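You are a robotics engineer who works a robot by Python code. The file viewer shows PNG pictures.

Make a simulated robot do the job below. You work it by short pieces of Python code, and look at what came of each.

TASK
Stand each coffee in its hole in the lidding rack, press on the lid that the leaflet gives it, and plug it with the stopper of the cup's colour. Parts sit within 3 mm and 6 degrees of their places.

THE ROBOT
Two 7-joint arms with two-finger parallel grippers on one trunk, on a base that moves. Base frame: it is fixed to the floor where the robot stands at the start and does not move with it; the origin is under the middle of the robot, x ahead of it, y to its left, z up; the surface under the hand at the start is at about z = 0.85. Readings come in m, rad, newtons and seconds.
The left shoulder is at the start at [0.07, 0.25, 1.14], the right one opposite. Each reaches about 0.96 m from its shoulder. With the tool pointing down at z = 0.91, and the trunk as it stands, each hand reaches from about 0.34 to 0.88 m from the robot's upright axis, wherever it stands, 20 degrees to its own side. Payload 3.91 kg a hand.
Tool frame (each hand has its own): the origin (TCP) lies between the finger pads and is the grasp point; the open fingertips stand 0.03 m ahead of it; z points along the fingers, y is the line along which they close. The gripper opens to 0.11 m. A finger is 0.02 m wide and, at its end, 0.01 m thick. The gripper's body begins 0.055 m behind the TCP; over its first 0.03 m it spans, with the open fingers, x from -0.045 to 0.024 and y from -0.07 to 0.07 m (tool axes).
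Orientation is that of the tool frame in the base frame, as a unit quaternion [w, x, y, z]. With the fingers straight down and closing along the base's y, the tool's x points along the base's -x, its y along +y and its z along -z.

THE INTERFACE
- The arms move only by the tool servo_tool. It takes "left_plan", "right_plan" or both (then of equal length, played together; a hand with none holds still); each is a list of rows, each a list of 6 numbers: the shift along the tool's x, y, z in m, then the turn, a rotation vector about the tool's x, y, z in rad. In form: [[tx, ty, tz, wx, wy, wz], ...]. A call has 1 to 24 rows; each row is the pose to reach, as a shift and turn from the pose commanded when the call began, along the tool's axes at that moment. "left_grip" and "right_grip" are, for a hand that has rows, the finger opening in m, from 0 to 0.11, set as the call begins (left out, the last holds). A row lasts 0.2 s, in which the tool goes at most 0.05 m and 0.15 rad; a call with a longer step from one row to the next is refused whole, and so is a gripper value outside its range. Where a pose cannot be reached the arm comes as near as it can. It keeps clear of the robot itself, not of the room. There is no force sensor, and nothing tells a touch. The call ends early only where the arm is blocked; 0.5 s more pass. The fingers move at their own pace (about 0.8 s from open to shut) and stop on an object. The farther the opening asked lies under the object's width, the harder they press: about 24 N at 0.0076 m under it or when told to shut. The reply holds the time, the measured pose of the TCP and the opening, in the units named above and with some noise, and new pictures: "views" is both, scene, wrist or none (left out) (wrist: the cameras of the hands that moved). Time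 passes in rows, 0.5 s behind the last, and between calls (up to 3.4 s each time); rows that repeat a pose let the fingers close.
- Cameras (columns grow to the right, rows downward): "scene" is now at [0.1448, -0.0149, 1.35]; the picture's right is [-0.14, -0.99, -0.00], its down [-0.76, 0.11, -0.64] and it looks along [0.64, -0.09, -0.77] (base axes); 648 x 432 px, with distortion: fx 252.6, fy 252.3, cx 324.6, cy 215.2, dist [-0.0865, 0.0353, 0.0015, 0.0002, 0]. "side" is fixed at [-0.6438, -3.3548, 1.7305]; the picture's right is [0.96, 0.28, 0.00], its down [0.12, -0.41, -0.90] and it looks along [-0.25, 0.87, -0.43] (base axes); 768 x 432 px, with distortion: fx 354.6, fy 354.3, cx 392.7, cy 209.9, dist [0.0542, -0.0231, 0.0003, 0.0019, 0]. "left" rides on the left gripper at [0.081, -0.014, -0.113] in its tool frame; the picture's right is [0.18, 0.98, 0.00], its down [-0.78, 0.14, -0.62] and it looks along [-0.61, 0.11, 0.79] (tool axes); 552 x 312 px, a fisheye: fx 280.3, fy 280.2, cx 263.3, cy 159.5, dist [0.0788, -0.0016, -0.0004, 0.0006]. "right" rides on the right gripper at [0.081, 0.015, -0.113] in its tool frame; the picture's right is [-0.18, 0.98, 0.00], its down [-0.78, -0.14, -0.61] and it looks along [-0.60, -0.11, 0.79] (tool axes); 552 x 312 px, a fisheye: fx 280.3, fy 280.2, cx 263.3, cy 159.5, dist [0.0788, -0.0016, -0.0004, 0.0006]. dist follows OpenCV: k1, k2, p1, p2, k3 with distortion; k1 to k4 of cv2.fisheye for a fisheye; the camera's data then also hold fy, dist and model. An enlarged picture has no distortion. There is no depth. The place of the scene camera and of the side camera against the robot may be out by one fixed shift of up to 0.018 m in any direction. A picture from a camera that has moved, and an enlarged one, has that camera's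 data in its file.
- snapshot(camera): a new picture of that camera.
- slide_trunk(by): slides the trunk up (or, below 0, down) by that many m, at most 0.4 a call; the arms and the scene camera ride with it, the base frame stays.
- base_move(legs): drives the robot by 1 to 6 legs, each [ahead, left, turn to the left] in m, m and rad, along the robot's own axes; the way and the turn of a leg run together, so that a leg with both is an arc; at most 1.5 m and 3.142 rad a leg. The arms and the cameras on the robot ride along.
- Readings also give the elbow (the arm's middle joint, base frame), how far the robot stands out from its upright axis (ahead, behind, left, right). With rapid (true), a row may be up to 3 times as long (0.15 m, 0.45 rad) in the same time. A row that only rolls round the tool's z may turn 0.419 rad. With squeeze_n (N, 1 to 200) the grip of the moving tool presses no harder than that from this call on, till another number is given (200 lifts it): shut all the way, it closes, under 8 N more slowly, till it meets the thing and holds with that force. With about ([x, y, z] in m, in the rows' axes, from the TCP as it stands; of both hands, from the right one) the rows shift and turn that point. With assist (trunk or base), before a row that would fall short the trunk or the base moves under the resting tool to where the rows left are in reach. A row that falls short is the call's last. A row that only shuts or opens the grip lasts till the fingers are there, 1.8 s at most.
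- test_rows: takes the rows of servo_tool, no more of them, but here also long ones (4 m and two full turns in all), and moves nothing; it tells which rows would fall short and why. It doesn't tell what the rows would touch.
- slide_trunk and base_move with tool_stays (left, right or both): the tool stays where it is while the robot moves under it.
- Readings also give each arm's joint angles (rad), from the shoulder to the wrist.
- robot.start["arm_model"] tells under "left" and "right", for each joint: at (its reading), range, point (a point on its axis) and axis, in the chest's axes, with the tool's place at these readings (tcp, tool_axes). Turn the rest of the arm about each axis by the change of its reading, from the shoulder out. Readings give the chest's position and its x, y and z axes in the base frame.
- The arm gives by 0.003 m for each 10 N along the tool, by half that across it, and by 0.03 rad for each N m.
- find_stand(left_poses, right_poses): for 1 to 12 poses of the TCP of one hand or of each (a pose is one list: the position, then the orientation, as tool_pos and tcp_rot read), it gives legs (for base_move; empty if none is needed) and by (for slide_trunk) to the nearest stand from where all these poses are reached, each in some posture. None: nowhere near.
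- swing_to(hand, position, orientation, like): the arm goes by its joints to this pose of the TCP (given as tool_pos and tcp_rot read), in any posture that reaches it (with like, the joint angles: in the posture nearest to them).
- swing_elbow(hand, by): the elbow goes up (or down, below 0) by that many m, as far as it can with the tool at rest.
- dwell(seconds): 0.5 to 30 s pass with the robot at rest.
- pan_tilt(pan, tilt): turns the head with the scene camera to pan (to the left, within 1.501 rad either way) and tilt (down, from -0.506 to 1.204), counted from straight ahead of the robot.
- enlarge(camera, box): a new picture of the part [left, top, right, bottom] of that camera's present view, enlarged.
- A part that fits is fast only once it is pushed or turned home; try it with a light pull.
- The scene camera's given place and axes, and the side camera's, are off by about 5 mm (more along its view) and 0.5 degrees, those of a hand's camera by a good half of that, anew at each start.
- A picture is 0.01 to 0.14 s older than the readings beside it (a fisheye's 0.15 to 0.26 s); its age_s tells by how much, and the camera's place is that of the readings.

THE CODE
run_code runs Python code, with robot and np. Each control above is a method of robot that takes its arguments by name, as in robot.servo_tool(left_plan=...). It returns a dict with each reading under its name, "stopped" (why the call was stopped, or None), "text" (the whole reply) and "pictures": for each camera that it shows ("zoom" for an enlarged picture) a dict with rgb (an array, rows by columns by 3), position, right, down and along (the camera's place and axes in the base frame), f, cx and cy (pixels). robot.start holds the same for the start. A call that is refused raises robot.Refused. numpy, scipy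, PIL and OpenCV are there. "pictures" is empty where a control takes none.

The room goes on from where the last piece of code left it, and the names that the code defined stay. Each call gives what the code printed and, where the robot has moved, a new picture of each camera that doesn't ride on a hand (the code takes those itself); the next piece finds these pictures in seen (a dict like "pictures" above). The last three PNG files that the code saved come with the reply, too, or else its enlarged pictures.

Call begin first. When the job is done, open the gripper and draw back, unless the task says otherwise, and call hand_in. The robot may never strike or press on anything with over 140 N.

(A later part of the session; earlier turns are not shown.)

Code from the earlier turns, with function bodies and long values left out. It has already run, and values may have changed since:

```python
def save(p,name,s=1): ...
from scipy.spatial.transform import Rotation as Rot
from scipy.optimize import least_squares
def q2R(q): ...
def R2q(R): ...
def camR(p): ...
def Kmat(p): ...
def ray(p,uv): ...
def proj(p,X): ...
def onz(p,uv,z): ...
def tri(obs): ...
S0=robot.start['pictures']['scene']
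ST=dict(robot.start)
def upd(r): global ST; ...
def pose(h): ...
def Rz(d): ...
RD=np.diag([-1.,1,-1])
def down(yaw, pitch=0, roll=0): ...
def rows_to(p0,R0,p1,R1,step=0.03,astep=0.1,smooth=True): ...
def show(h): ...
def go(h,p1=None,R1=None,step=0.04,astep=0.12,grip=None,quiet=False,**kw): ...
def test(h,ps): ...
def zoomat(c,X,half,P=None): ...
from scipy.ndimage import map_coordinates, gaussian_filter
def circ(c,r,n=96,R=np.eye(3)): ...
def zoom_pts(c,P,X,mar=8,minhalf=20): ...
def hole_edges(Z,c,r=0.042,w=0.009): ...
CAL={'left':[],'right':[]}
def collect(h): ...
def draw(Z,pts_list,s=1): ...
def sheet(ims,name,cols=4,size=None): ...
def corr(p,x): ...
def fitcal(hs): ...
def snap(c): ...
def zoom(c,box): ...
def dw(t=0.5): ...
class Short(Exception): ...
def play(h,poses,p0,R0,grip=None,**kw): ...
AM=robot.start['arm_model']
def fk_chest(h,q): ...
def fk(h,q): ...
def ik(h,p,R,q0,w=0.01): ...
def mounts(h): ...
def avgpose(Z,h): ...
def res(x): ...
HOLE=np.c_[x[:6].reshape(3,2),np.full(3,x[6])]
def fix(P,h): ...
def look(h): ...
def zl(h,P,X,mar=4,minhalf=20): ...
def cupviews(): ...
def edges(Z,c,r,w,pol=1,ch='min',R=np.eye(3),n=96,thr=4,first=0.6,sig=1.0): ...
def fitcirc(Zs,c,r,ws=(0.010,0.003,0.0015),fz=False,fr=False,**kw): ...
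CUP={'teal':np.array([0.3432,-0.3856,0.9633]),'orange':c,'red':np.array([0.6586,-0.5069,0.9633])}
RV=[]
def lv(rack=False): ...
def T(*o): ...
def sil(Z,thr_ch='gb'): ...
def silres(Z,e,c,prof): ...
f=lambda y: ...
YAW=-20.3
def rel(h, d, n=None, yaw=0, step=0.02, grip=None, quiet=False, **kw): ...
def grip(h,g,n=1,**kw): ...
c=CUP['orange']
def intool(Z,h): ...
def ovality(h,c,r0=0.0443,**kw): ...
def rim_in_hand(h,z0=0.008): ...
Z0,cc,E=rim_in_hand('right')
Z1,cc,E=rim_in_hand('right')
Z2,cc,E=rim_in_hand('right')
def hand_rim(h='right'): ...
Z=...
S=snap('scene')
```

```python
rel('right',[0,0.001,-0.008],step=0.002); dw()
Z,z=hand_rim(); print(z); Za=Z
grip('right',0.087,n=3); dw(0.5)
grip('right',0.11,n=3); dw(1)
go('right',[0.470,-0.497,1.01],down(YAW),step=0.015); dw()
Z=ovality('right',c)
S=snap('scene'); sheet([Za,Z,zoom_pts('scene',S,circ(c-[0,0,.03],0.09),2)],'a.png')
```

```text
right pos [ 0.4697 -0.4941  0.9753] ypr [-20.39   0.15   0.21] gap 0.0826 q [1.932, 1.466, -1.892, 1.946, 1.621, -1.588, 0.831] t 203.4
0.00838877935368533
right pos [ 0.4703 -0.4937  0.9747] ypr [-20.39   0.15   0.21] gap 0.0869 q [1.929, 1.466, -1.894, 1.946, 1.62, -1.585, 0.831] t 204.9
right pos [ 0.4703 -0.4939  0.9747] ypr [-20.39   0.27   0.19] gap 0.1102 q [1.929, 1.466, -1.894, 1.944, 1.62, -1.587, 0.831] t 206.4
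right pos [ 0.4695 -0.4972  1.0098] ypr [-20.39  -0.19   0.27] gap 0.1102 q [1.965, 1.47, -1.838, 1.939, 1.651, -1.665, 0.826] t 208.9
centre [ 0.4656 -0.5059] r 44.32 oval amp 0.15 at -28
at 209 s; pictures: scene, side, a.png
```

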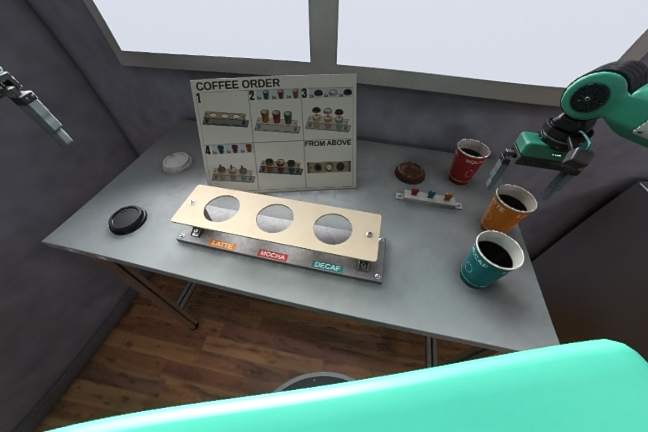

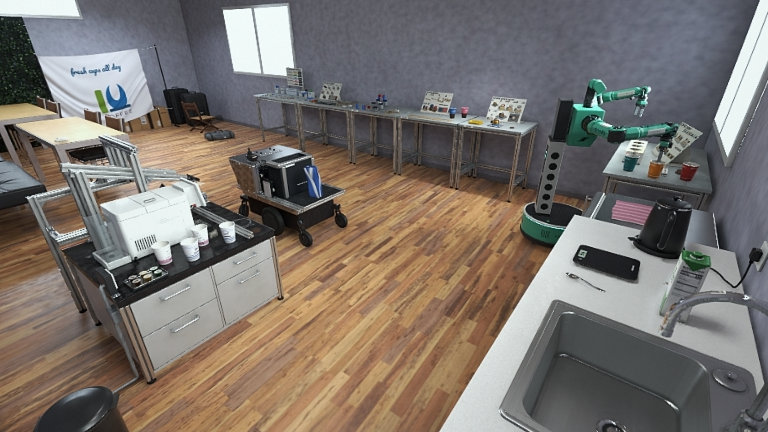

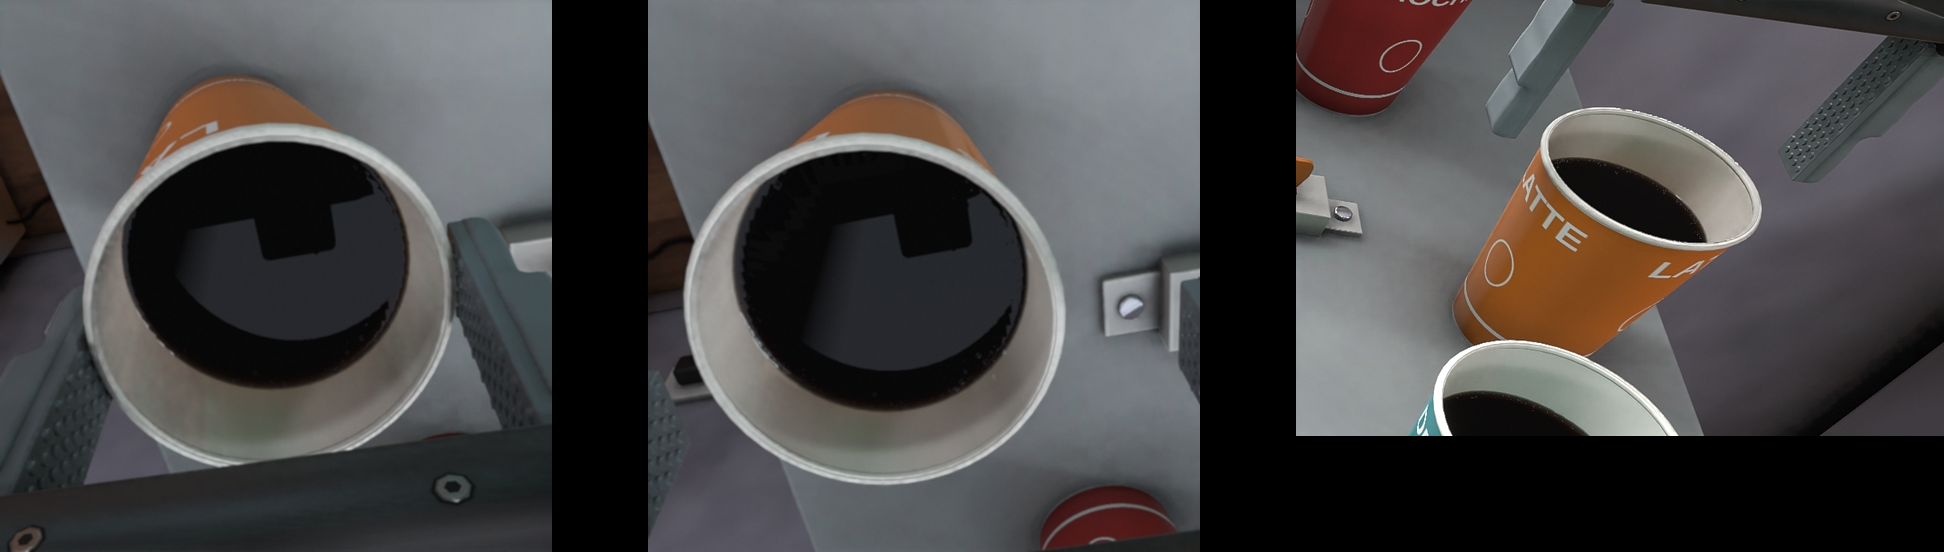

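```python
CUP['orange']=np.array([0.4656,-0.5059,0.9633])
U=np.array([np.cos(np.radians(YAW)),np.sin(np.radians(YAW)),0]); V=np.array([-U[1],U[0],0])
def uv(X): X=np.array(X).reshape(-1,3); return np.c_[X@U,X@V,X[:,2]]
def W(u,v,z): return u*U+v*V+np.array([0,0,z])
print('left wall foot',uv(onz(S0,[(30,412),(135,295)],0)))
print('table',uv(onz(S0,[(42,242),(560,357),(190,118),(490,150)],0.85)))
print('holes',uv(HOLE)); print({k:uv(v) for k,v in CUP.items()})
j,Z,e,v=CAL['right'][24+13]; 
print('plate corner',uv(onz(RV[1],[(690-552,530)],0.939)),uv(onz(RV[0],[(250,436),(550,398)],0.939)),uv(onz(RV[1],[(1050-552,308)],0.939)))
r=upd(robot.pan_tilt(pan=1.2,tilt=0.6)); a=r['pictures']['scene']
r=upd(robot.pan_tilt(pan=-1.3,tilt=0.7)); b=r['pictures']['scene']
r=upd(robot.pan_tilt(pan=-0.136,tilt=0.871))
sheet([a,b],'a.png'); SL=a; SR=b
```

```text
left wall foot [[-0.1016  1.2812  0.    ]
 [ 0.4313  1.2128  0.    ]]
table [[ 0.3141  0.7986  0.85  ]
 [ 0.3138 -0.363   0.85  ]
 [ 0.9322  0.7662  0.85  ]
 [ 0.9599 -0.3667  0.85  ]]
holes [[0.4512 0.3379 0.9393]
 [0.4512 0.2099 0.9393]
 [0.4513 0.082  0.9393]]
{'teal': array([[ 0.4557, -0.2426,  0.9633]]), 'orange': array([[ 0.6122, -0.3129,  0.9633]]), 'red': array([[ 0.7936, -0.2469,  0.9633]])}
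plate corner [[ 0.5072 -0.0159  0.939 ]] [[ 0.4886 -0.0152  0.939 ]
 [ 0.4012 -0.0151  0.939 ]] [[ 0.3948 -0.0138  0.939 ]]
at 216 s; pictures: scene, side, a.png
```

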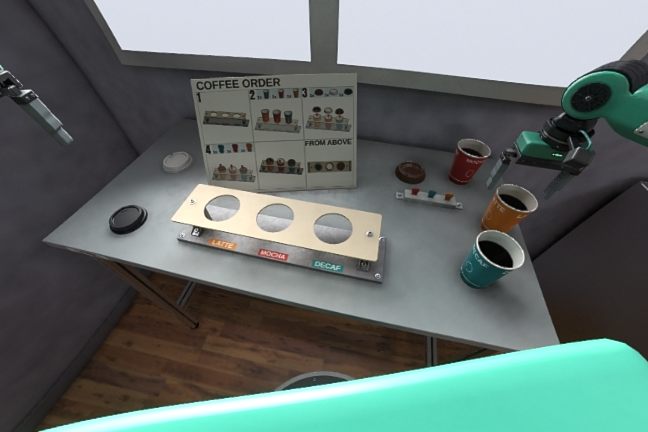

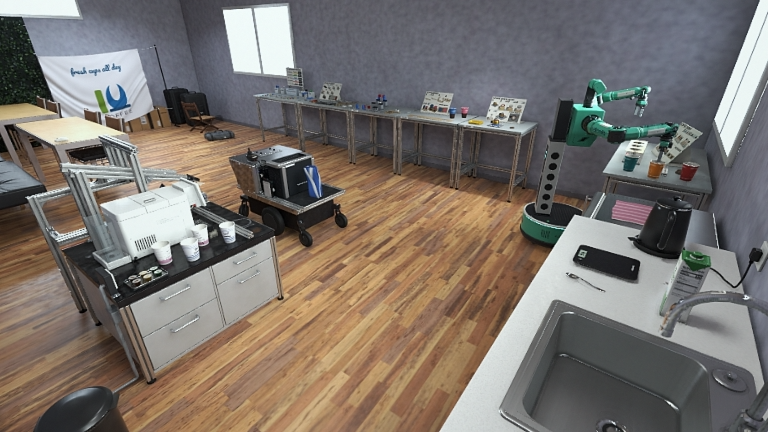

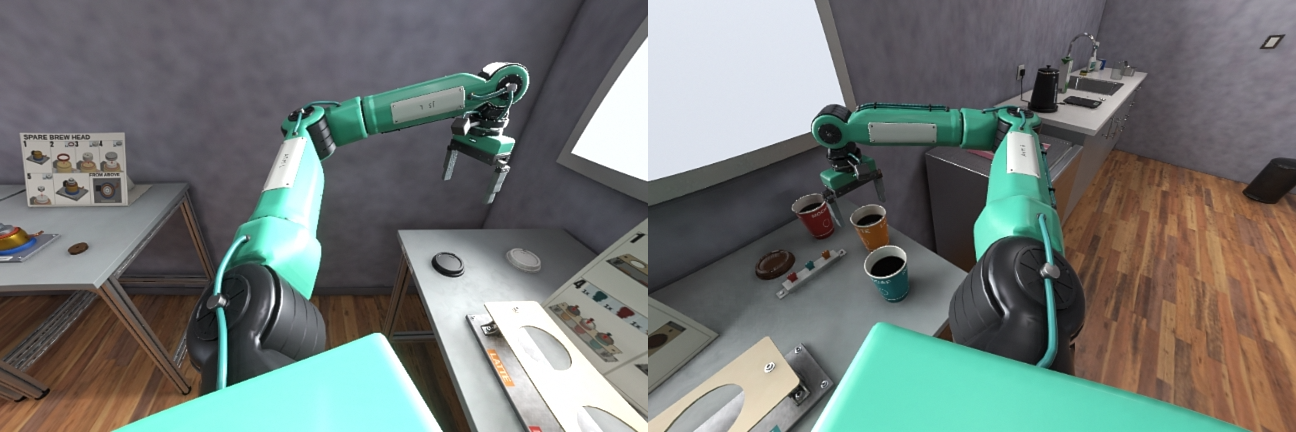

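```python
print('bench',uv(onz(SL,[(103,284),(186,185),(0,287)],0.85)))
print('cabinet',uv(onz(SR,[(926-648,150),(1097-648,150)],0.85)))
def side(yaw,th=12): return down(yaw+180,-(90-th))
print(side(0))
def fkb(h,q,B):
    p,R=fk_chest(h,q); C=Rz(B[2]); return C@p+W(B[0],B[1],B[3]),C@R
def elbow(h,q,B):
    m=AM[h]; T_=np.eye(4)
    for a,pt,ax,qq in list(zip(m['at'],m['point'],m['axis'],q))[:3]:
        ax=np.array(ax)/np.linalg.norm(ax); R=Rot.from_rotvec(ax*(qq-a)).as_matrix(); M=np.eye(4); M[:3,:3]=R; M[:3,3]=np.array(pt)-R@pt; T_=T_@M
    return Rz(B[2])@(T_[:3,:3]@m['point'][3]+T_[:3,3])+W(B[0],B[1],B[3])
def ikb(h,p,R,q0,B,w=0.02):
    rg=np.array(AM[h]['range']); q0=np.clip(q0,rg[:,0]+.051,rg[:,1]-.051)
    def f(q):
        a,b=fkb(h,q,B); return np.r_[(a-p)*10,Rot.from_matrix(b@R.T).as_rotvec()*2,w*(q-q0)]
    s=least_squares(f,q0,bounds=(rg[:,0]+.05,rg[:,1]-.05)); return s.x,np.linalg.norm(s.fun[:6])
for B in [(-0.15,0.08,YAW,1.14),(-0.15,0.08,YAW,1.26)]:
  for seed in ([1.5,1.0,-1.3,2.2,0.5,-1.3,-1.5],[1.5,1.0,-1.3,2.2,-2.6,1.3,1.5],[1.5,1.0,-1.3,2.2,0.5,-1.3,1.5]):
    print(B,seed); q=np.array(seed)
    for nm,p in [('teal pre',W(0.35,-0.243,0.95)),('teal',W(0.444,-0.243,0.95)),('up',W(0.444,-0.243,1.09)),('h3',W(0.44,0.082,1.09)),('h1',W(0.44,0.338,1.09)),('h1 dn',W(0.44,0.338,0.96)),('h1 out',W(0.36,0.338,0.97)),('red',W(0.78,-0.247,0.95))]:
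        q,e=ikb('right',p,side(YAW),q,B); print('  ',nm,q.round(2),round(e,3),uv(elbow('right',q,B))[0].round(2))
```

```text
bench [[-0.5567  0.5765  0.85  ]
 [-0.5813  1.1652  0.85  ]
 [-0.8261  0.5751  0.85  ]]
cabinet [[ 0.9184 -0.8193  0.85  ]
 [ 0.2688 -1.3068  0.85  ]]
[[ 0.2079 -0.      0.9781]
 [-0.     -1.     -0.    ]
 [ 0.9781  0.     -0.2079]]
(-0.15, 0.08, -20.3, 1.14) [1.5, 1.0, -1.3, 2.2, 0.5, -1.3, -1.5]
   teal pre [ 1.09  1.38 -1.64  2.45 -0.39 -1.1  -1.37] 0.0 [-0.   -0.56  1.1 ]
   teal [ 1.18  1.23 -1.6   2.21 -0.25 -1.   -1.42] 0.0 [ 0.06 -0.54  1.08]
   up [ 1.45  1.29 -1.47  2.31  0.21 -1.03 -1.71] 0.0 [ 0.05 -0.55  1.13]
   h3 [ 1.48  0.35 -1.52  2.09  0.14 -1.75 -1.59] 0.0 [ 0.3  -0.29  1.11]
   h1 [ 1.5  -0.3  -1.54  1.43  0.13 -1.73 -1.58] 0.0 [ 0.29 -0.03  1.11]
   h1 dn [ 1.32 -0.31 -1.71  1.36  0.01 -1.67 -1.43] 0.0 [ 0.28 -0.03  1.05]
   h1 out [ 1.31 -0.34 -1.73  1.53  0.   -1.87 -1.42] 0.0 [ 0.27 -0.02  1.04]
   red [ 1.41  0.58 -1.72  0.98 -0.06 -0.4  -1.39] 0.001 [ 0.26 -0.37  1.09]
(-0.15, 0.08, -20.3, 1.14) [1.5, 1.0, -1.3, 2.2, -2.6, 1.3, 1.5]
   teal pre [-0.1   0.    0.28  2.45 -2.81  1.02 -0.21] 0.003 [-0.1  -0.17  0.74]
   teal [ 0.26 -0.35  0.49  2.21 -2.81  1.12 -0.67] 0.025 [ 0.03 -0.04  0.78]
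   up [ 0.44  0.74 -0.15  2.3  -2.81  1.23  0.6 ] 0.041 [ 0.06 -0.44  0.88]
   h3 [ 1.76  0.32 -1.79  2.09 -2.81  1.68  1.83] 0.002 [ 0.29 -0.28  1.21]
   h1 [ 1.71 -0.31 -1.72  1.43 -2.75  1.67  1.77] 0.0 [ 0.29 -0.03  1.19]
   h1 dn [ 1.57 -0.35 -1.94  1.38 -2.81  1.61  1.96] 0.048 [ 0.29 -0.01  1.13]
   h1 out [ 1.56 -0.35 -1.88  1.58 -2.81  1.8   1.97] 0.128 [ 0.29 -0.01  1.13]
   red [ 0.89  0.25 -0.22  0.96 -2.81  0.47  0.02] 0.067 [ 0.23 -0.26  0.91]
(-0.15, 0.08, -20.3, 1.14) [1.5, 1.0, -1.3, 2.2, 0.5, -1.3, 1.5]
   teal pre [ 1.04  1.38 -1.6   2.45  2.76  1.1   1.76] 0.001 [-0.   -0.56  1.09]
   teal [ 1.93  1.06 -2.52  2.21  2.81  1.1   2.15] 0.029 [ 0.11 -0.51  1.2 ]
   up [ 2.21  1.2  -2.52  2.28  2.81  0.95  2.06] 0.45 [ 0.05 -0.54  1.22]
   h3 [ 0.86  0.12 -0.92  2.09  2.81  1.68  0.85] 0.002 [ 0.23 -0.2   0.89]
   h1 [ 1.14 -0.35 -1.23  1.44  2.81  1.69  1.2 ] 0.042 [ 0.25 -0.01  0.99]
   h1 dn [ 0.98 -0.31 -1.39  1.36  2.71  1.59  1.37] 0.0 [ 0.23 -0.03  0.94]
   h1 out [ 0.93 -0.33 -1.45  1.53  2.67  1.78  1.34] 0.0 [ 0.22 -0.02  0.92]
   red [ 1.71  0.42 -2.52  0.96  2.81  0.44  2.71] 0.075 [ 0.29 -0.32  1.18]
(-0.15, 0.08, -20.3, 1.26) [1.5, 1.0, -1.3, 2.2, 0.5, -1.3, -1.5]
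   teal pre [ 0.92  1.24 -1.78  2.23 -0.71 -1.15 -1.15] 0.001 [ 0.03 -0.54  1.17]
   teal [ 1.03  1.12 -1.73  2.02 -0.57 -1.01 -1.17] 0.0 [ 0.08 -0.52  1.16]
   up [ 1.26  1.25 -1.64  2.24 -0.19 -1.   -1.44] 0.0 [ 0.06 -0.54  1.22]
   h3 [ 1.24  0.35 -1.61  2.03 -0.14 -1.68 -1.55] 0.0 [ 0.28 -0.29  1.14]
   h1 [ 1.23 -0.3  -1.6   1.37 -0.12 -1.67 -1.55] 0.0 [ 0.27 -0.03  1.13]
   h1 dn [ 1.06 -0.32 -1.75  1.18 -0.24 -1.55 -1.39] 0.0 [ 0.24 -0.02  1.08]
   h1 out [ 1.02 -0.32 -1.79  1.37 -0.26 -1.75 -1.4 ] 0.0 [ 0.23 -0.02  1.06]
   red [ 1.2   0.45 -1.62  0.72 -0.58 -0.33 -0.97] 0.001 [ 0.26 -0.33  1.13]
(-0.15, 0.08, -20.3, 1.26) [1.5, 1.0, -1.3, 2.2, -2.6, 1.3, 1.5]
   teal pre [-0.31  0.08  0.19  2.23 -2.81  0.59 -0.18] 0.001 [-0.19 -0.2   0.88]
   teal [-0.05  0.02  0.19  2.02 -2.81  0.64 -0.28] 0.0 [-0.08 -0.18  0.86]
   up [ 0.28 -0.32  0.47  2.23 -2.81  1.16 -0.63] 0.062 [ 0.04 -0.05  0.9 ]
   h3 [ 0.   -0.35 -0.2   2.05 -2.81  0.57 -0.59] 1.002 [-0.06 -0.03  0.89]
   h1 [ 0.23 -0.35 -0.57  1.58 -2.81  0.23 -0.46] 1.679 [ 0.02 -0.02  0.9 ]
   h1 dn [ 0.63 -0.35 -1.23  1.18 -0.83 -1.32 -1.77] 0.002 [ 0.14 -0.01  0.97]
   h1 out [ 0.53 -0.33 -1.31  1.37 -0.89 -1.47 -1.83] 0.0 [ 0.11 -0.02  0.94]
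   red [ 1.02  0.41 -1.06  0.72 -0.48 -0.23 -1.56] 0.001 [ 0.24 -0.31  1.08]
(-0.15, 0.08, -20.3, 1.26) [1.5, 1.0, -1.3, 2.2, 0.5, -1.3, 1.5]
   teal pre [ 0.64  1.24 -1.46  2.23  2.43  1.08  1.91] 0.001 [ 0.01 -0.54  1.14]
   teal [ 0.77  1.12 -1.42  2.02  2.58  0.95  1.85] 0.0 [ 0.05 -0.52  1.13]
   up [ 1.97  1.09 -2.52  2.23  2.81  1.08  2.13] 0.083 [ 0.1  -0.52  1.32]
   h3 [ 0.93  0.32 -1.31  2.03  2.81  1.61  1.29] 0.001 [ 0.23 -0.28  1.04]
   h1 [ 1.   -0.31 -1.38  1.37  2.73  1.61  1.36] 0.0 [ 0.23 -0.03  1.06]
   h1 dn [ 0.87 -0.31 -1.52  1.18  2.63  1.47  1.57] 0.0 [ 0.2  -0.03  1.02]
   h1 out [ 0.8  -0.3  -1.58  1.37  2.59  1.66  1.52] 0.0 [ 0.19 -0.03  1.  ]
   red [ 1.09  0.44 -1.3   0.72  2.59  0.27  1.86] 0.001 [ 0.25 -0.32  1.1 ]
at 216 s; pictures: none, as the robot has not moved
```

```python
go('right',[0.47,-0.49,1.16],down(YAW))
def drive(u,v,head=YAW):
    x,y,h=ST['robot x, y, heading']; t=W(u,v,0); d=Rz(-np.degrees(h))@np.array([t[0]-x,t[1]-y,0]); legs=[[float(d[0]),float(d[1]),0.0]]
    dh=np.radians(head)-h
    if abs(dh)>0.02: legs.append([0.0,0.0,float(dh)])
    r=upd(robot.base_move(legs=legs)); x,y,h=ST['robot x, y, heading']; print('base',uv([x,y,0])[0],np.degrees(h),r.get('stopped')); return r
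drive(-0.15,0.16); upd(robot.pan_tilt(pan=-0.2,tilt=0.75))
show('right'); show('left'); print(uv(pose('right')[0]),uv(pose('left')[0]))
q0=np.array(ST['right_joint angles']); tp=W(0.38,-0.12,1.14)
q1,e=ik('right',tp,side(YAW),np.array([1.45,1.29,-1.47,2.31,0.21,-1.03,-1.71])); print(q1,e)
for t in np.linspace(0,1,7):
    p,R=fk('right',q0+(q1-q0)*t); print(uv(p),uv(R[:,2]),uv(R[:,0]))
```

```text
right pos [ 0.4701 -0.49    1.158 ] ypr [-20.03  -0.51  -0.26] gap 0.1102 q [2.208, 1.347, -1.742, 1.812, 1.815, -1.967, 0.846] t 217.3
base [-0.1517  0.1599  0.    ] -19.82433971152648 None
right pos [ 0.1877 -0.4175  1.1592] ypr [-39.62  -0.22  -0.28] gap 0.1102 q [2.208, 1.346, -1.744, 1.81, 1.817, -1.97, 0.848] t 221.2
left pos [0.5875 0.4288 1.1484] ypr [-19.81  -0.02  -0.11] gap 0.1101 q [2.058, 1.119, -1.7, 1.623, -1.339, 1.864, -2.616] t 221.2
[[ 0.3209 -0.3264  1.1592]] [[0.4022 0.606  1.1484]]
[ 1.5977  1.2639 -1.427   2.4633  0.4189 -1.244  -1.7564] 0.13058369413542364
[[ 0.3159 -0.3235  1.1601]] [[ 0.0042 -0.0077 -1.    ]] [[-0.9433  0.3321 -0.0065]]
[[ 0.3458 -0.3115  1.1364]] [[ 0.1752 -0.1684 -0.9701]] [[-0.9765 -0.1554 -0.1495]]
[[ 0.3732 -0.2931  1.1223]] [[ 0.3682 -0.2798 -0.8867]] [[-0.7629 -0.6361 -0.1161]]
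[[ 0.3953 -0.265   1.1173]] [[ 0.5675 -0.3209 -0.7583]] [[-0.3696 -0.9222  0.1137]]
[[ 0.4084 -0.2259  1.12  ]] [[ 0.7509 -0.282  -0.5972]] [[ 0.0401 -0.8831  0.4674]]
[[ 0.4084 -0.1769  1.1288]] [[ 0.8936 -0.1669 -0.4168]] [[ 0.277  -0.5255  0.8044]]
[[ 0.392  -0.1215  1.1419]] [[ 0.9733  0.0074 -0.2293]] [[0.2293 0.0001 0.9734]]
at 221 s; pictures: scene, side
```

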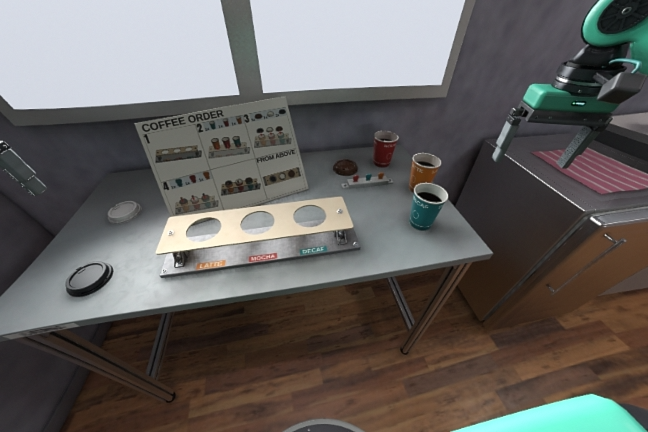

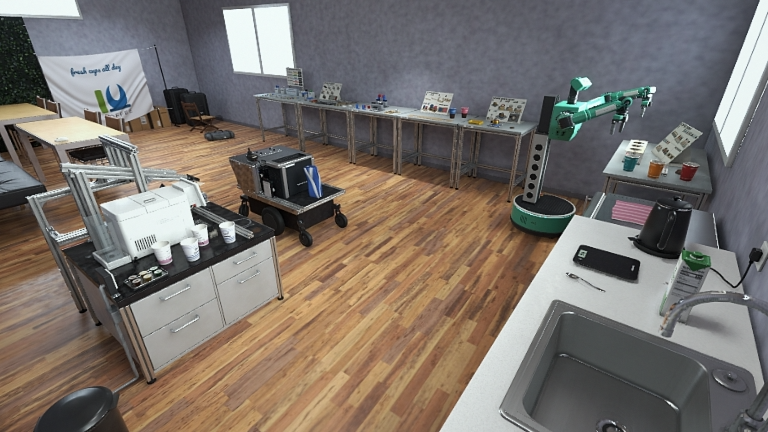

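```python
tp=W(0.44,-0.2,1.14)
q1,e=ik('right',tp,side(YAW),q1); print(q1,e)
upd(robot.swing_to(hand='right',position=[float(v) for v in tp],orientation=R2q(side(YAW)),like=[float(v) for v in q1]))
def show(h):
    p,R=pose(h); z=R[:,2]
    if abs(z[2])>0.7: E=Rot.from_matrix(R@RD.T).as_euler('ZYX',degrees=True)
    else: E=np.degrees([np.arctan2(z[1],z[0]),-np.arcsin(z[2]),np.arcsin(R[2,1])])
    print(h,'xyz',p,'uv',uv(p)[0,:2],'ypr',np.round(E,2),'gap',ST[h+'_finger_gap'],'q',np.round(ST[h+'_joint angles'],2))
show('right')
go('right',W(0.42,-0.243,1.04),side(YAW)); dw()
P=look('right'); Z=zl('right',P,circ(CUP['teal'],0.056)); cc,r,E,m=fitcirc([Z],CUP['teal'],0.0443,ws=(0.008,0.003,0.002),fr=True); print(cc,CUP['teal'],r,m)
sheet([P,draw(Z,[(E[0],'lime'),(proj(Z,circ(cc,r)),'red')])],'a.png')
test('right',[(W(0.444,-0.243,0.95),side(YAW)),(W(0.444,-0.243,1.1),side(YAW)),(W(0.44,0.082,1.1),side(YAW)),(W(0.44,0.082,.957),side(YAW)),(W(0.44,0.082,1.1),side(YAW)),(W(0.44,0.338,1.1),side(YAW)),(W(0.44,0.338,.957),side(YAW)),(W(0.44,0.338,1.1),side(YAW)),(W(0.44,-0.2,1.1),side(YAW)),(W(0.782,-0.247,1.1),side(YAW)),(W(0.782,-0.247,.95),side(YAW))])
```

```text
[ 1.5725  1.3957 -1.4443  2.2849  0.418  -0.9477 -1.8471] 3.345215642562197e-05
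right xyz [ 0.3445 -0.3391  1.1418] uv [ 0.4407 -0.1985] ypr [-20.3   11.95  -0.  ] gap 0.1102 q [ 1.64  1.4  -1.5   2.3   0.43 -0.96 -1.84]
right xyz [ 0.307  -0.3731  1.0394] uv [ 0.4174 -0.2434] ypr [-20.32  12.04   0.01] gap 0.1102 q [ 1.4   1.54 -1.59  2.3   0.03 -0.77 -1.59]
[ 0.3438 -0.3853  0.9626] [ 0.3432 -0.3856  0.9633] 0.0443 0.024024451040157574
every row is in reach
at 228 s; pictures: scene, side, a.png
```

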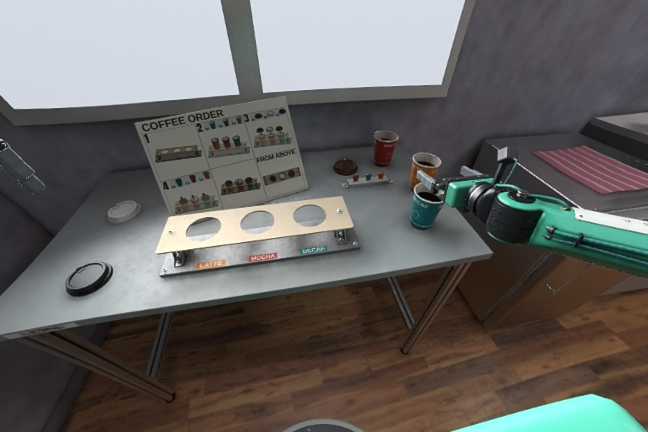

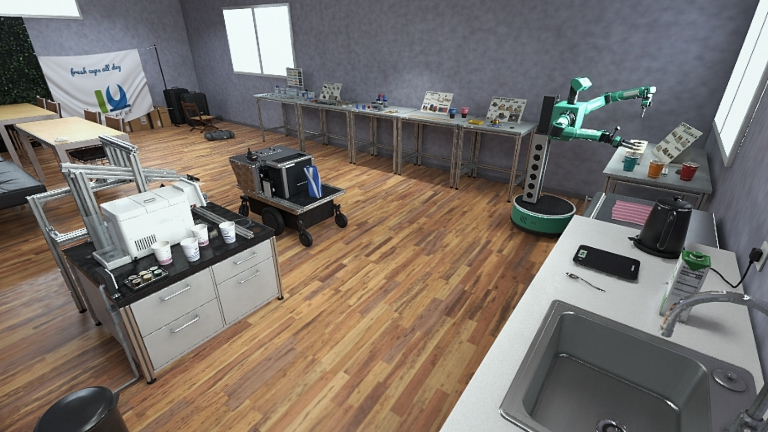

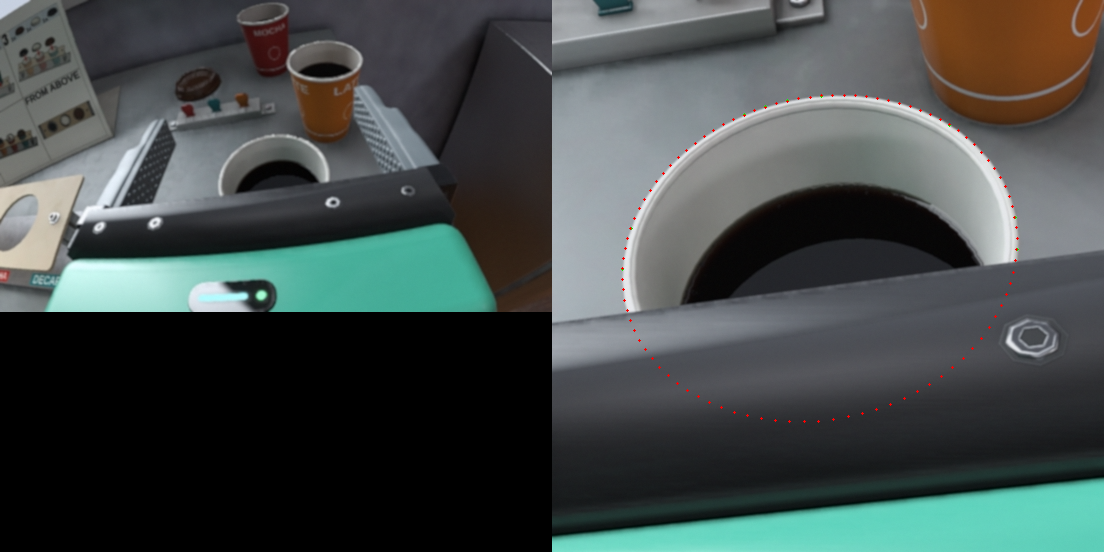

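```python
RS=side(YAW)
def side_tcp(c,dz=-0.016,ahead=0.012): return np.array(c)+[0,0,dz]-ahead*RS[:,2]
c=np.array([0.3434,-0.3855,0.9633]); g=side_tcp(c)
go('right',g-0.025*U+[0,0,0.04],RS,step=0.025,quiet=True)
go('right',g,RS,step=0.015); dw(); show('right')
S=snap('scene'); A=zoom_pts('scene',S,circ(c-[0,0,.03],0.10),2); B=snap('right')
grip('right',0.090,n=2); grip('right',0.085,n=2); grip('right',0.080,n=3); dw()
S=snap('scene'); C=zoom_pts('scene',S,circ(c-[0,0,.03],0.10),2); D=snap('right')
sheet([A,B,C,D],'a.png',2)
```

```text
right xyz [ 0.3329 -0.3829  0.9489] uv [ 0.4451 -0.2436] ypr [-20.14  11.96  -0.02] gap 0.1102 q [ 1.23  1.42 -1.65  2.16 -0.31 -0.78 -1.33]
right xyz [ 0.3327 -0.3828  0.9491] uv [ 0.4448 -0.2436] ypr [-20.14  12.12   0.01] gap 0.1102 q [ 1.23  1.42 -1.65  2.16 -0.31 -0.78 -1.33]
right xyz [ 0.3329 -0.3821  0.9475] uv [ 0.4448 -0.2429] ypr [-20.23  12.22  -0.05] gap 0.0899 q [ 1.23  1.42 -1.66  2.16 -0.31 -0.77 -1.33]
right xyz [ 0.333  -0.3817  0.9475] uv [ 0.4447 -0.2425] ypr [-20.24  11.87   0.06] gap 0.0854 q [ 1.23  1.42 -1.65  2.16 -0.32 -0.78 -1.33]
right xyz [ 0.3327 -0.3821  0.9477] uv [ 0.4446 -0.2429] ypr [-20.23  11.94   0.07] gap 0.081 q [ 1.23  1.42 -1.65  2.16 -0.32 -0.77 -1.33]
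at 234 s; pictures: scene, side, a.png
```

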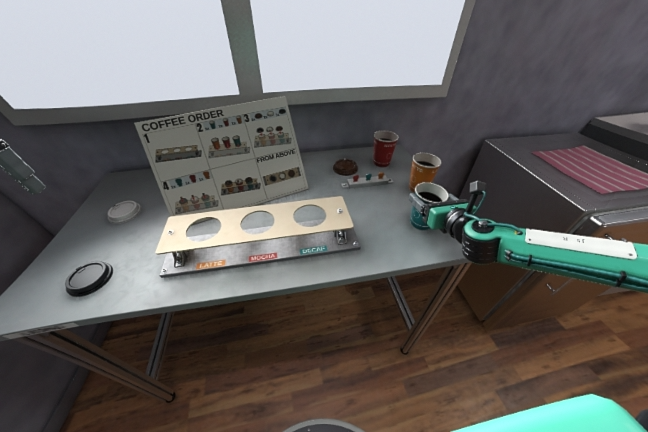

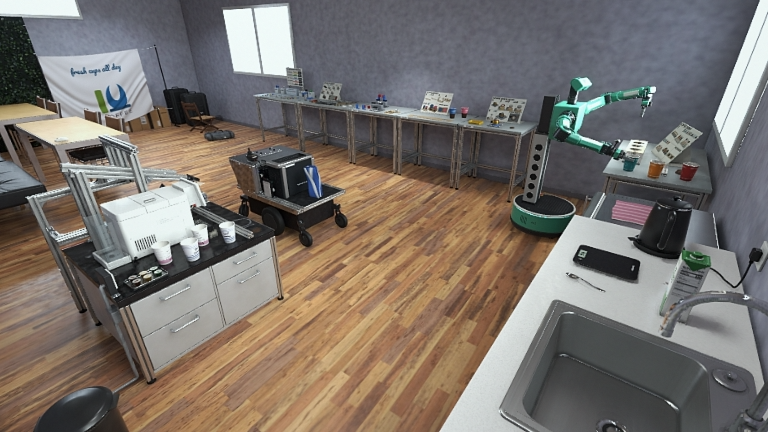

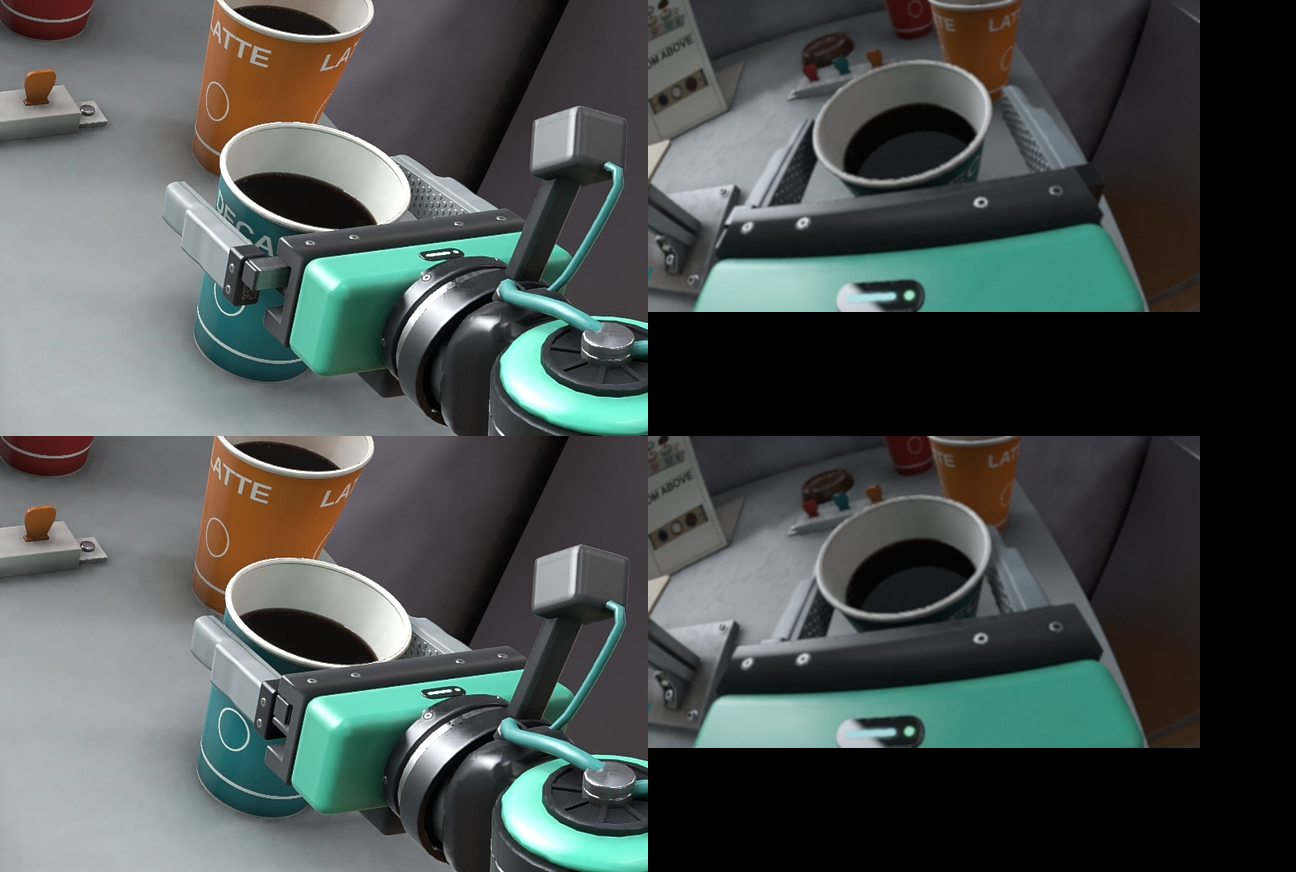

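```python
def rim3d(Z,c0,r0=0.0443,R0=np.eye(3),ws=(0.005,0.003,0.002),oval=True):
    c0=np.array(c0,float); y=np.r_[c0,0,0,0]
    for w in ws:
        R=R0@Rot.from_rotvec([y[3],y[4],0]).as_matrix(); e=edges(Z,y[:3],r0,w,R=R); D=ray(Z,e); o=Z['position']
        def f(y):
            R=R0@Rot.from_rotvec([y[3],y[4],0]).as_matrix(); n=R[:,2]; X=o+D*(((y[:3]-o)@n)/(D@n))[:,None]; L_=(X-y[:3])@R
            a=np.arctan2(L_[:,1],L_[:,0]); return np.r_[(np.hypot(L_[:,0],L_[:,1])-r0+y[5]*(np.sin(a)**2*1.3-0.3))*1000,y[3:5]*3,y[5]*(30 if oval else 1e5)]
        s=least_squares(f,y,loss='cauchy',f_scale=0.3,x_scale=1e-3); y=s.x
    return y,e
def cup_in_hand():
    # frame: world axes u,v,z with origin at the TCP, hand assumed at RS
    P=snap('right'); Q=intool(P,'right'); Rw=Rz(-YAW)@RS
    def tw(Q):
        Q=dict(Q); R=Rw@camR(Q); Q['position']=Rw@Q['position']; Q['right'],Q['down'],Q['along']=R.T; return Q
    c0=[0.011,0,0.013]
    Z=tw(intool(zoom_pts('right',tw(Q),circ(c0,0.052),2),'right')); y,e=rim3d(Z,c0)
    print('rim in hand mm',(y[:3]*1000).round(1),'tilt',np.degrees(y[3:5]).round(1),'squash',round(y[5]*2000,1),'gap',ST['right_finger_gap'])
    return draw(Z,[(e,'lime')]),y
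ims=[cup_in_hand()[0]]
for i in range(2):
    rel('right',[0,0,0.006],step=0.003); dw(); ims.append(cup_in_hand()[0])
S=snap('scene'); ims.append(zoom_pts('scene',S,circ(c-[0,0,.03],0.10),2))
sheet(ims,'a.png',2)
```

```text
rim in hand mm [ 9.3 -0.3 16.8] tilt [0.9 0.9] squash 3.9 gap 0.0811
right xyz [ 0.3318 -0.3822  0.9543] uv [ 0.4438 -0.2433] ypr [-20.25  12.03   0.08] gap 0.0813 q [ 1.24  1.42 -1.65  2.17 -0.29 -0.78 -1.35]
rim in hand mm [11.6  0.3 12.8] tilt [0.5 1.6] squash 2.7 gap 0.0813
right xyz [ 0.3333 -0.3821  0.9601] uv [ 0.4452 -0.2427] ypr [-20.25  12.03   0.08] gap 0.0813 q [ 1.25  1.43 -1.64  2.17 -0.27 -0.77 -1.36]
rim in hand mm [ 9.9 -0.4 13.5] tilt [0.9 2.2] squash 3.7 gap 0.0813
at 238 s; pictures: scene, side, a.png
```

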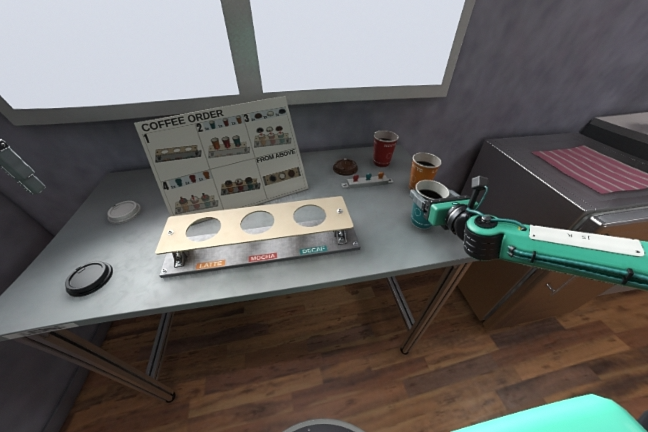

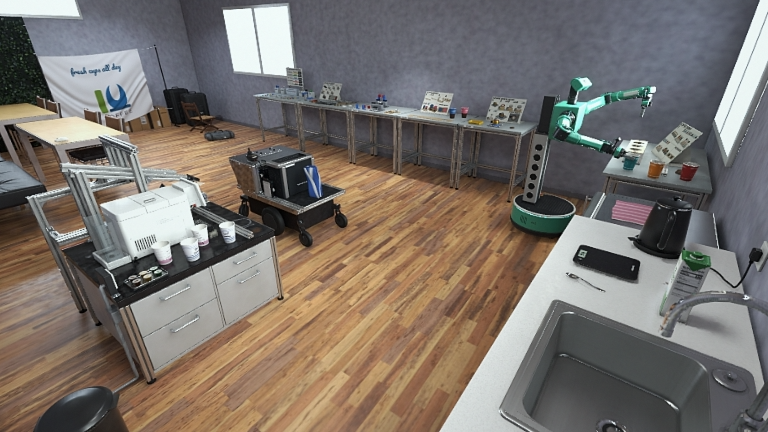

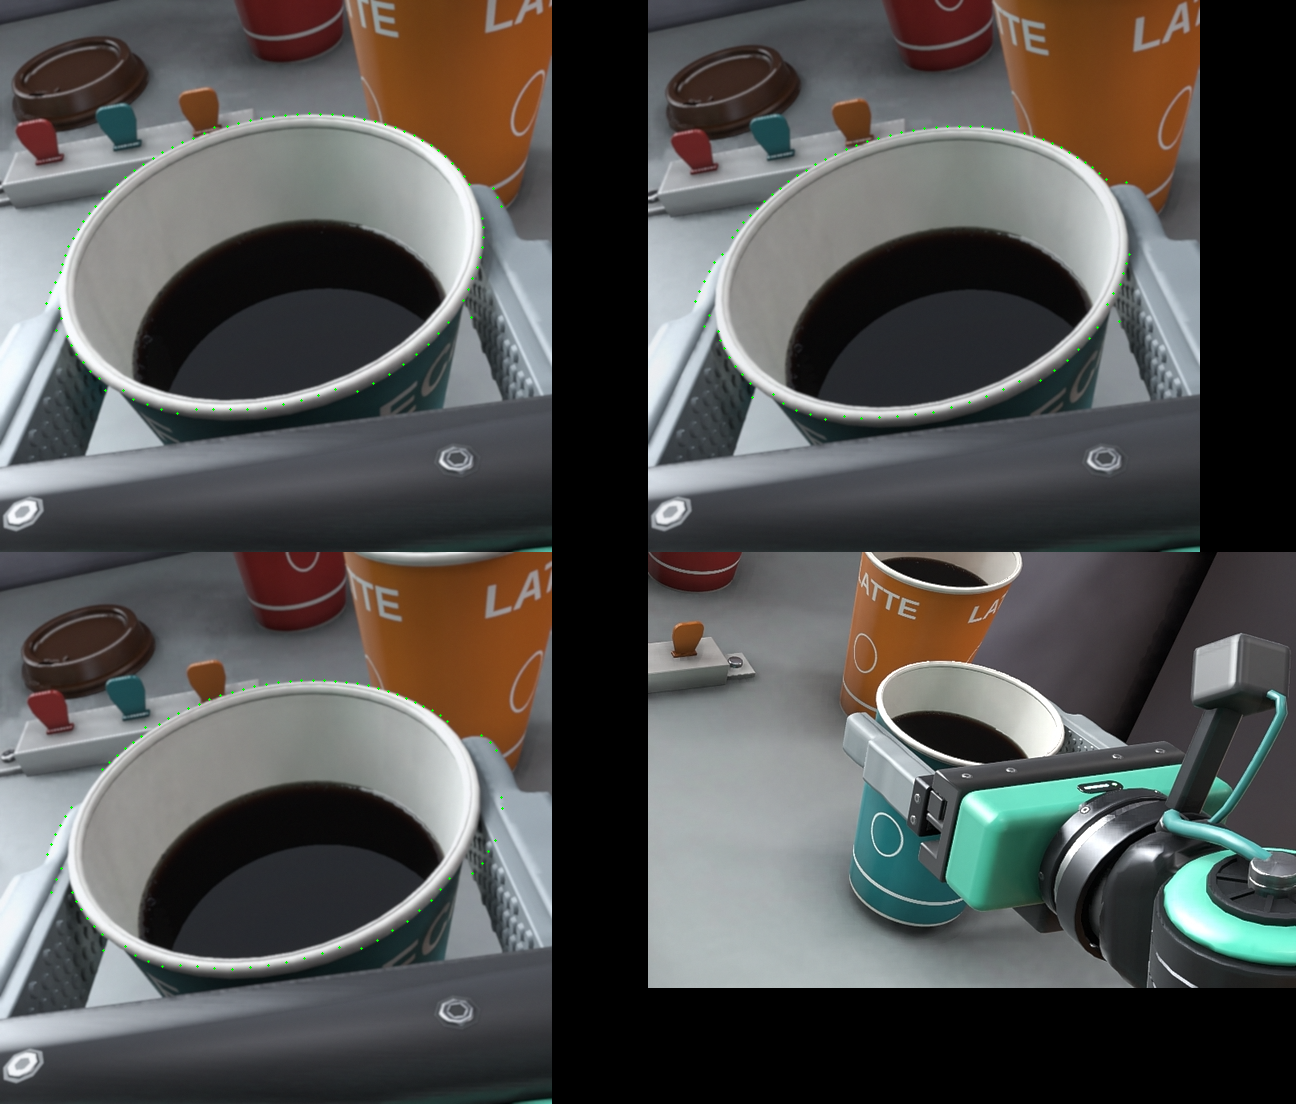

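```python
ims=[]
rel('right',[0,0,0.008],step=0.003); dw(); ims.append(cup_in_hand()[0])
dw(4); ims.append(cup_in_hand()[0])
S=snap('scene'); ims.append(zoom_pts('scene',S,circ(c-[0,0,.03],0.10),2))
Sd=snap('side'); ims.append(zoom_pts('side',Sd,circ(c-[0,0,.03],0.12),2))
sheet(ims,'a.png',2)
```

```text
right xyz [ 0.3312 -0.3838  0.9682] uv [ 0.4438 -0.2451] ypr [-20.41  12.03   0.1 ] gap 0.0813 q [ 1.26  1.44 -1.63  2.18 -0.24 -0.77 -1.39]
rim in hand mm [ 9.8 -0.4 13.5] tilt [0.6 2.7] squash 4.1 gap 0.0813
rim in hand mm [10.7 -0.1 13.2] tilt [0.5 3.2] squash 3.3 gap 0.0813
at 243 s; pictures: scene, side, a.png
```

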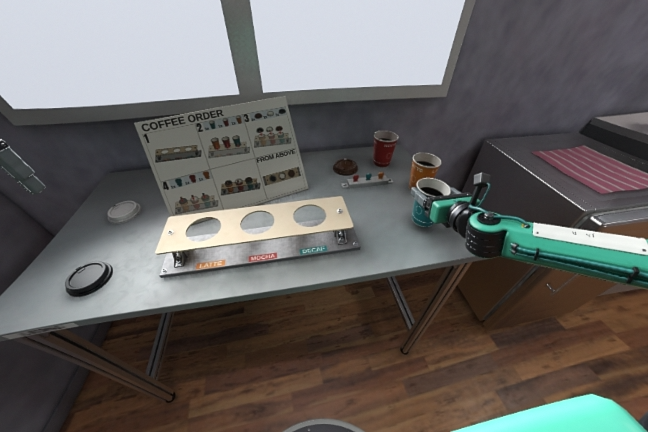

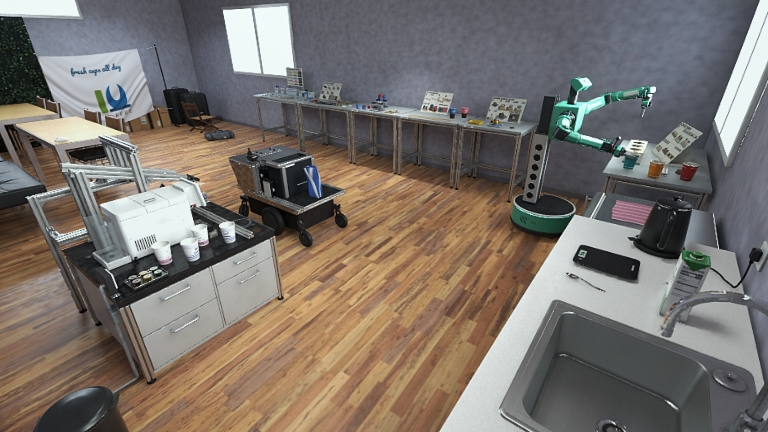

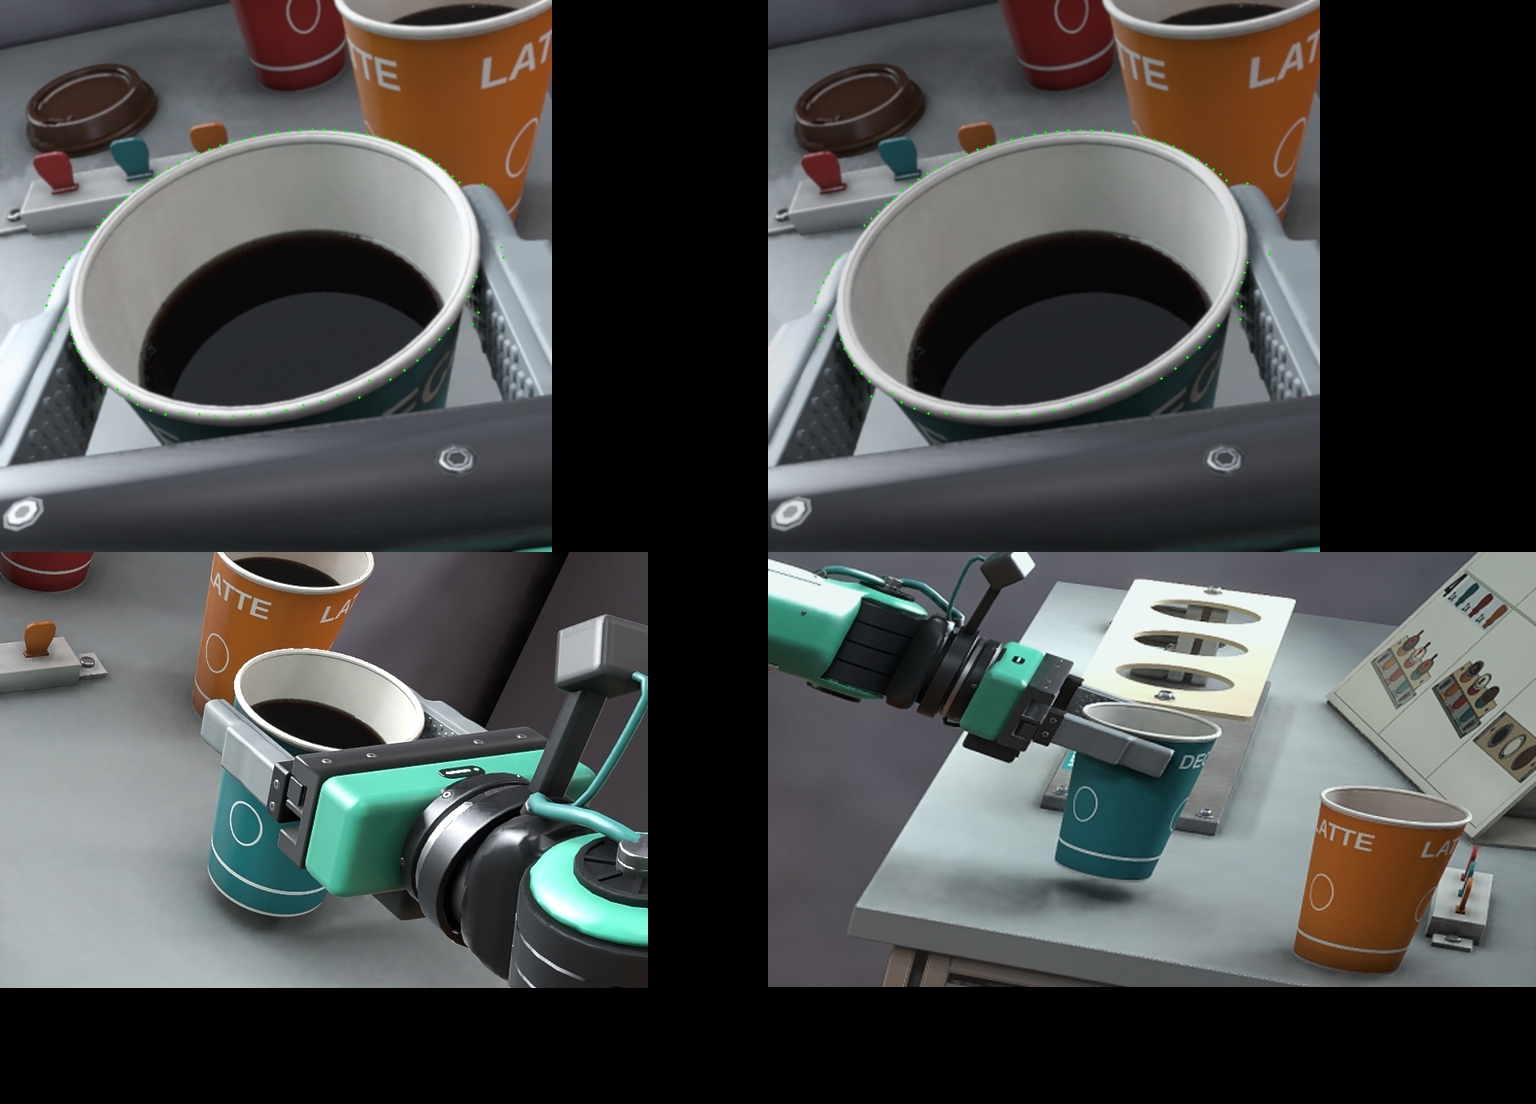

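```python
rel('right',[0,0,-0.0175],step=0.004); dw()
grip('right',0.092,n=3); dw()
_,y=cup_in_hand()
go('right',g+[0,0,-0.0015],RS,step=0.004); dw()
_,y=cup_in_hand()
grip('right',0.085,n=2); grip('right',0.0775,n=3); dw()
ims=[cup_in_hand()[0]]
rel('right',[0,0,0.012],step=0.004); dw(1); ims.append(cup_in_hand()[0])
def ext(X,r=0.10):
    S=snap('scene'); a=zoom_pts('scene',S,circ(X,r),2)
    Sd=snap('side'); b=zoom_pts('side',Sd,circ(X,r),2,minhalf=5); return [a,b]
sheet(ims+ext(c-[0,0,.03]),'a.png',2)
```

```text
right xyz [ 0.3316 -0.382   0.9522] uv [ 0.4435 -0.2432] ypr [-20.16  11.77   0.11] gap 0.0813 q [ 1.22  1.42 -1.64  2.16 -0.3  -0.78 -1.34]
right xyz [ 0.3326 -0.3816  0.951 ] uv [ 0.4443 -0.2425] ypr [-20.16  11.93   0.14] gap 0.0923 q [ 1.22  1.42 -1.64  2.16 -0.3  -0.78 -1.34]
rim in hand mm [ 7.9 -0.2 13.8] tilt [0.3 1.3] squash 1.7 gap 0.0923
right xyz [ 0.3319 -0.3805  0.9475] uv [ 0.4433 -0.2417] ypr [-20.16  11.93   0.14] gap 0.0923 q [ 1.22  1.42 -1.64  2.16 -0.31 -0.78 -1.33]
rim in hand mm [ 6.  -1.3 17.9] tilt [0.9 2.2] squash 3.6 gap 0.0923
right xyz [ 0.332  -0.3803  0.9476] uv [ 0.4433 -0.2415] ypr [-20.19  11.95  -0.42] gap 0.0848 q [ 1.22  1.42 -1.64  2.16 -0.32 -0.78 -1.32]
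right xyz [ 0.3319 -0.3805  0.9476] uv [ 0.4433 -0.2417] ypr [-20.19  11.95  -0.42] gap 0.0792 q [ 1.22  1.42 -1.64  2.16 -0.31 -0.78 -1.32]
rim in hand mm [ 6.7 -0.4 17.6] tilt [0.1 2.8] squash 7.5 gap 0.0792
right xyz [ 0.3318 -0.3821  0.9601] uv [ 0.4438 -0.2433] ypr [-20.18  12.03  -0.41] gap 0.0791 q [ 1.23  1.43 -1.62  2.17 -0.27 -0.77 -1.36]
rim in hand mm [ 7.8 -0.1 16.4] tilt [0.1 1.8] squash 6.1 gap 0.0791
at 253 s; pictures: scene, side, a.png
```

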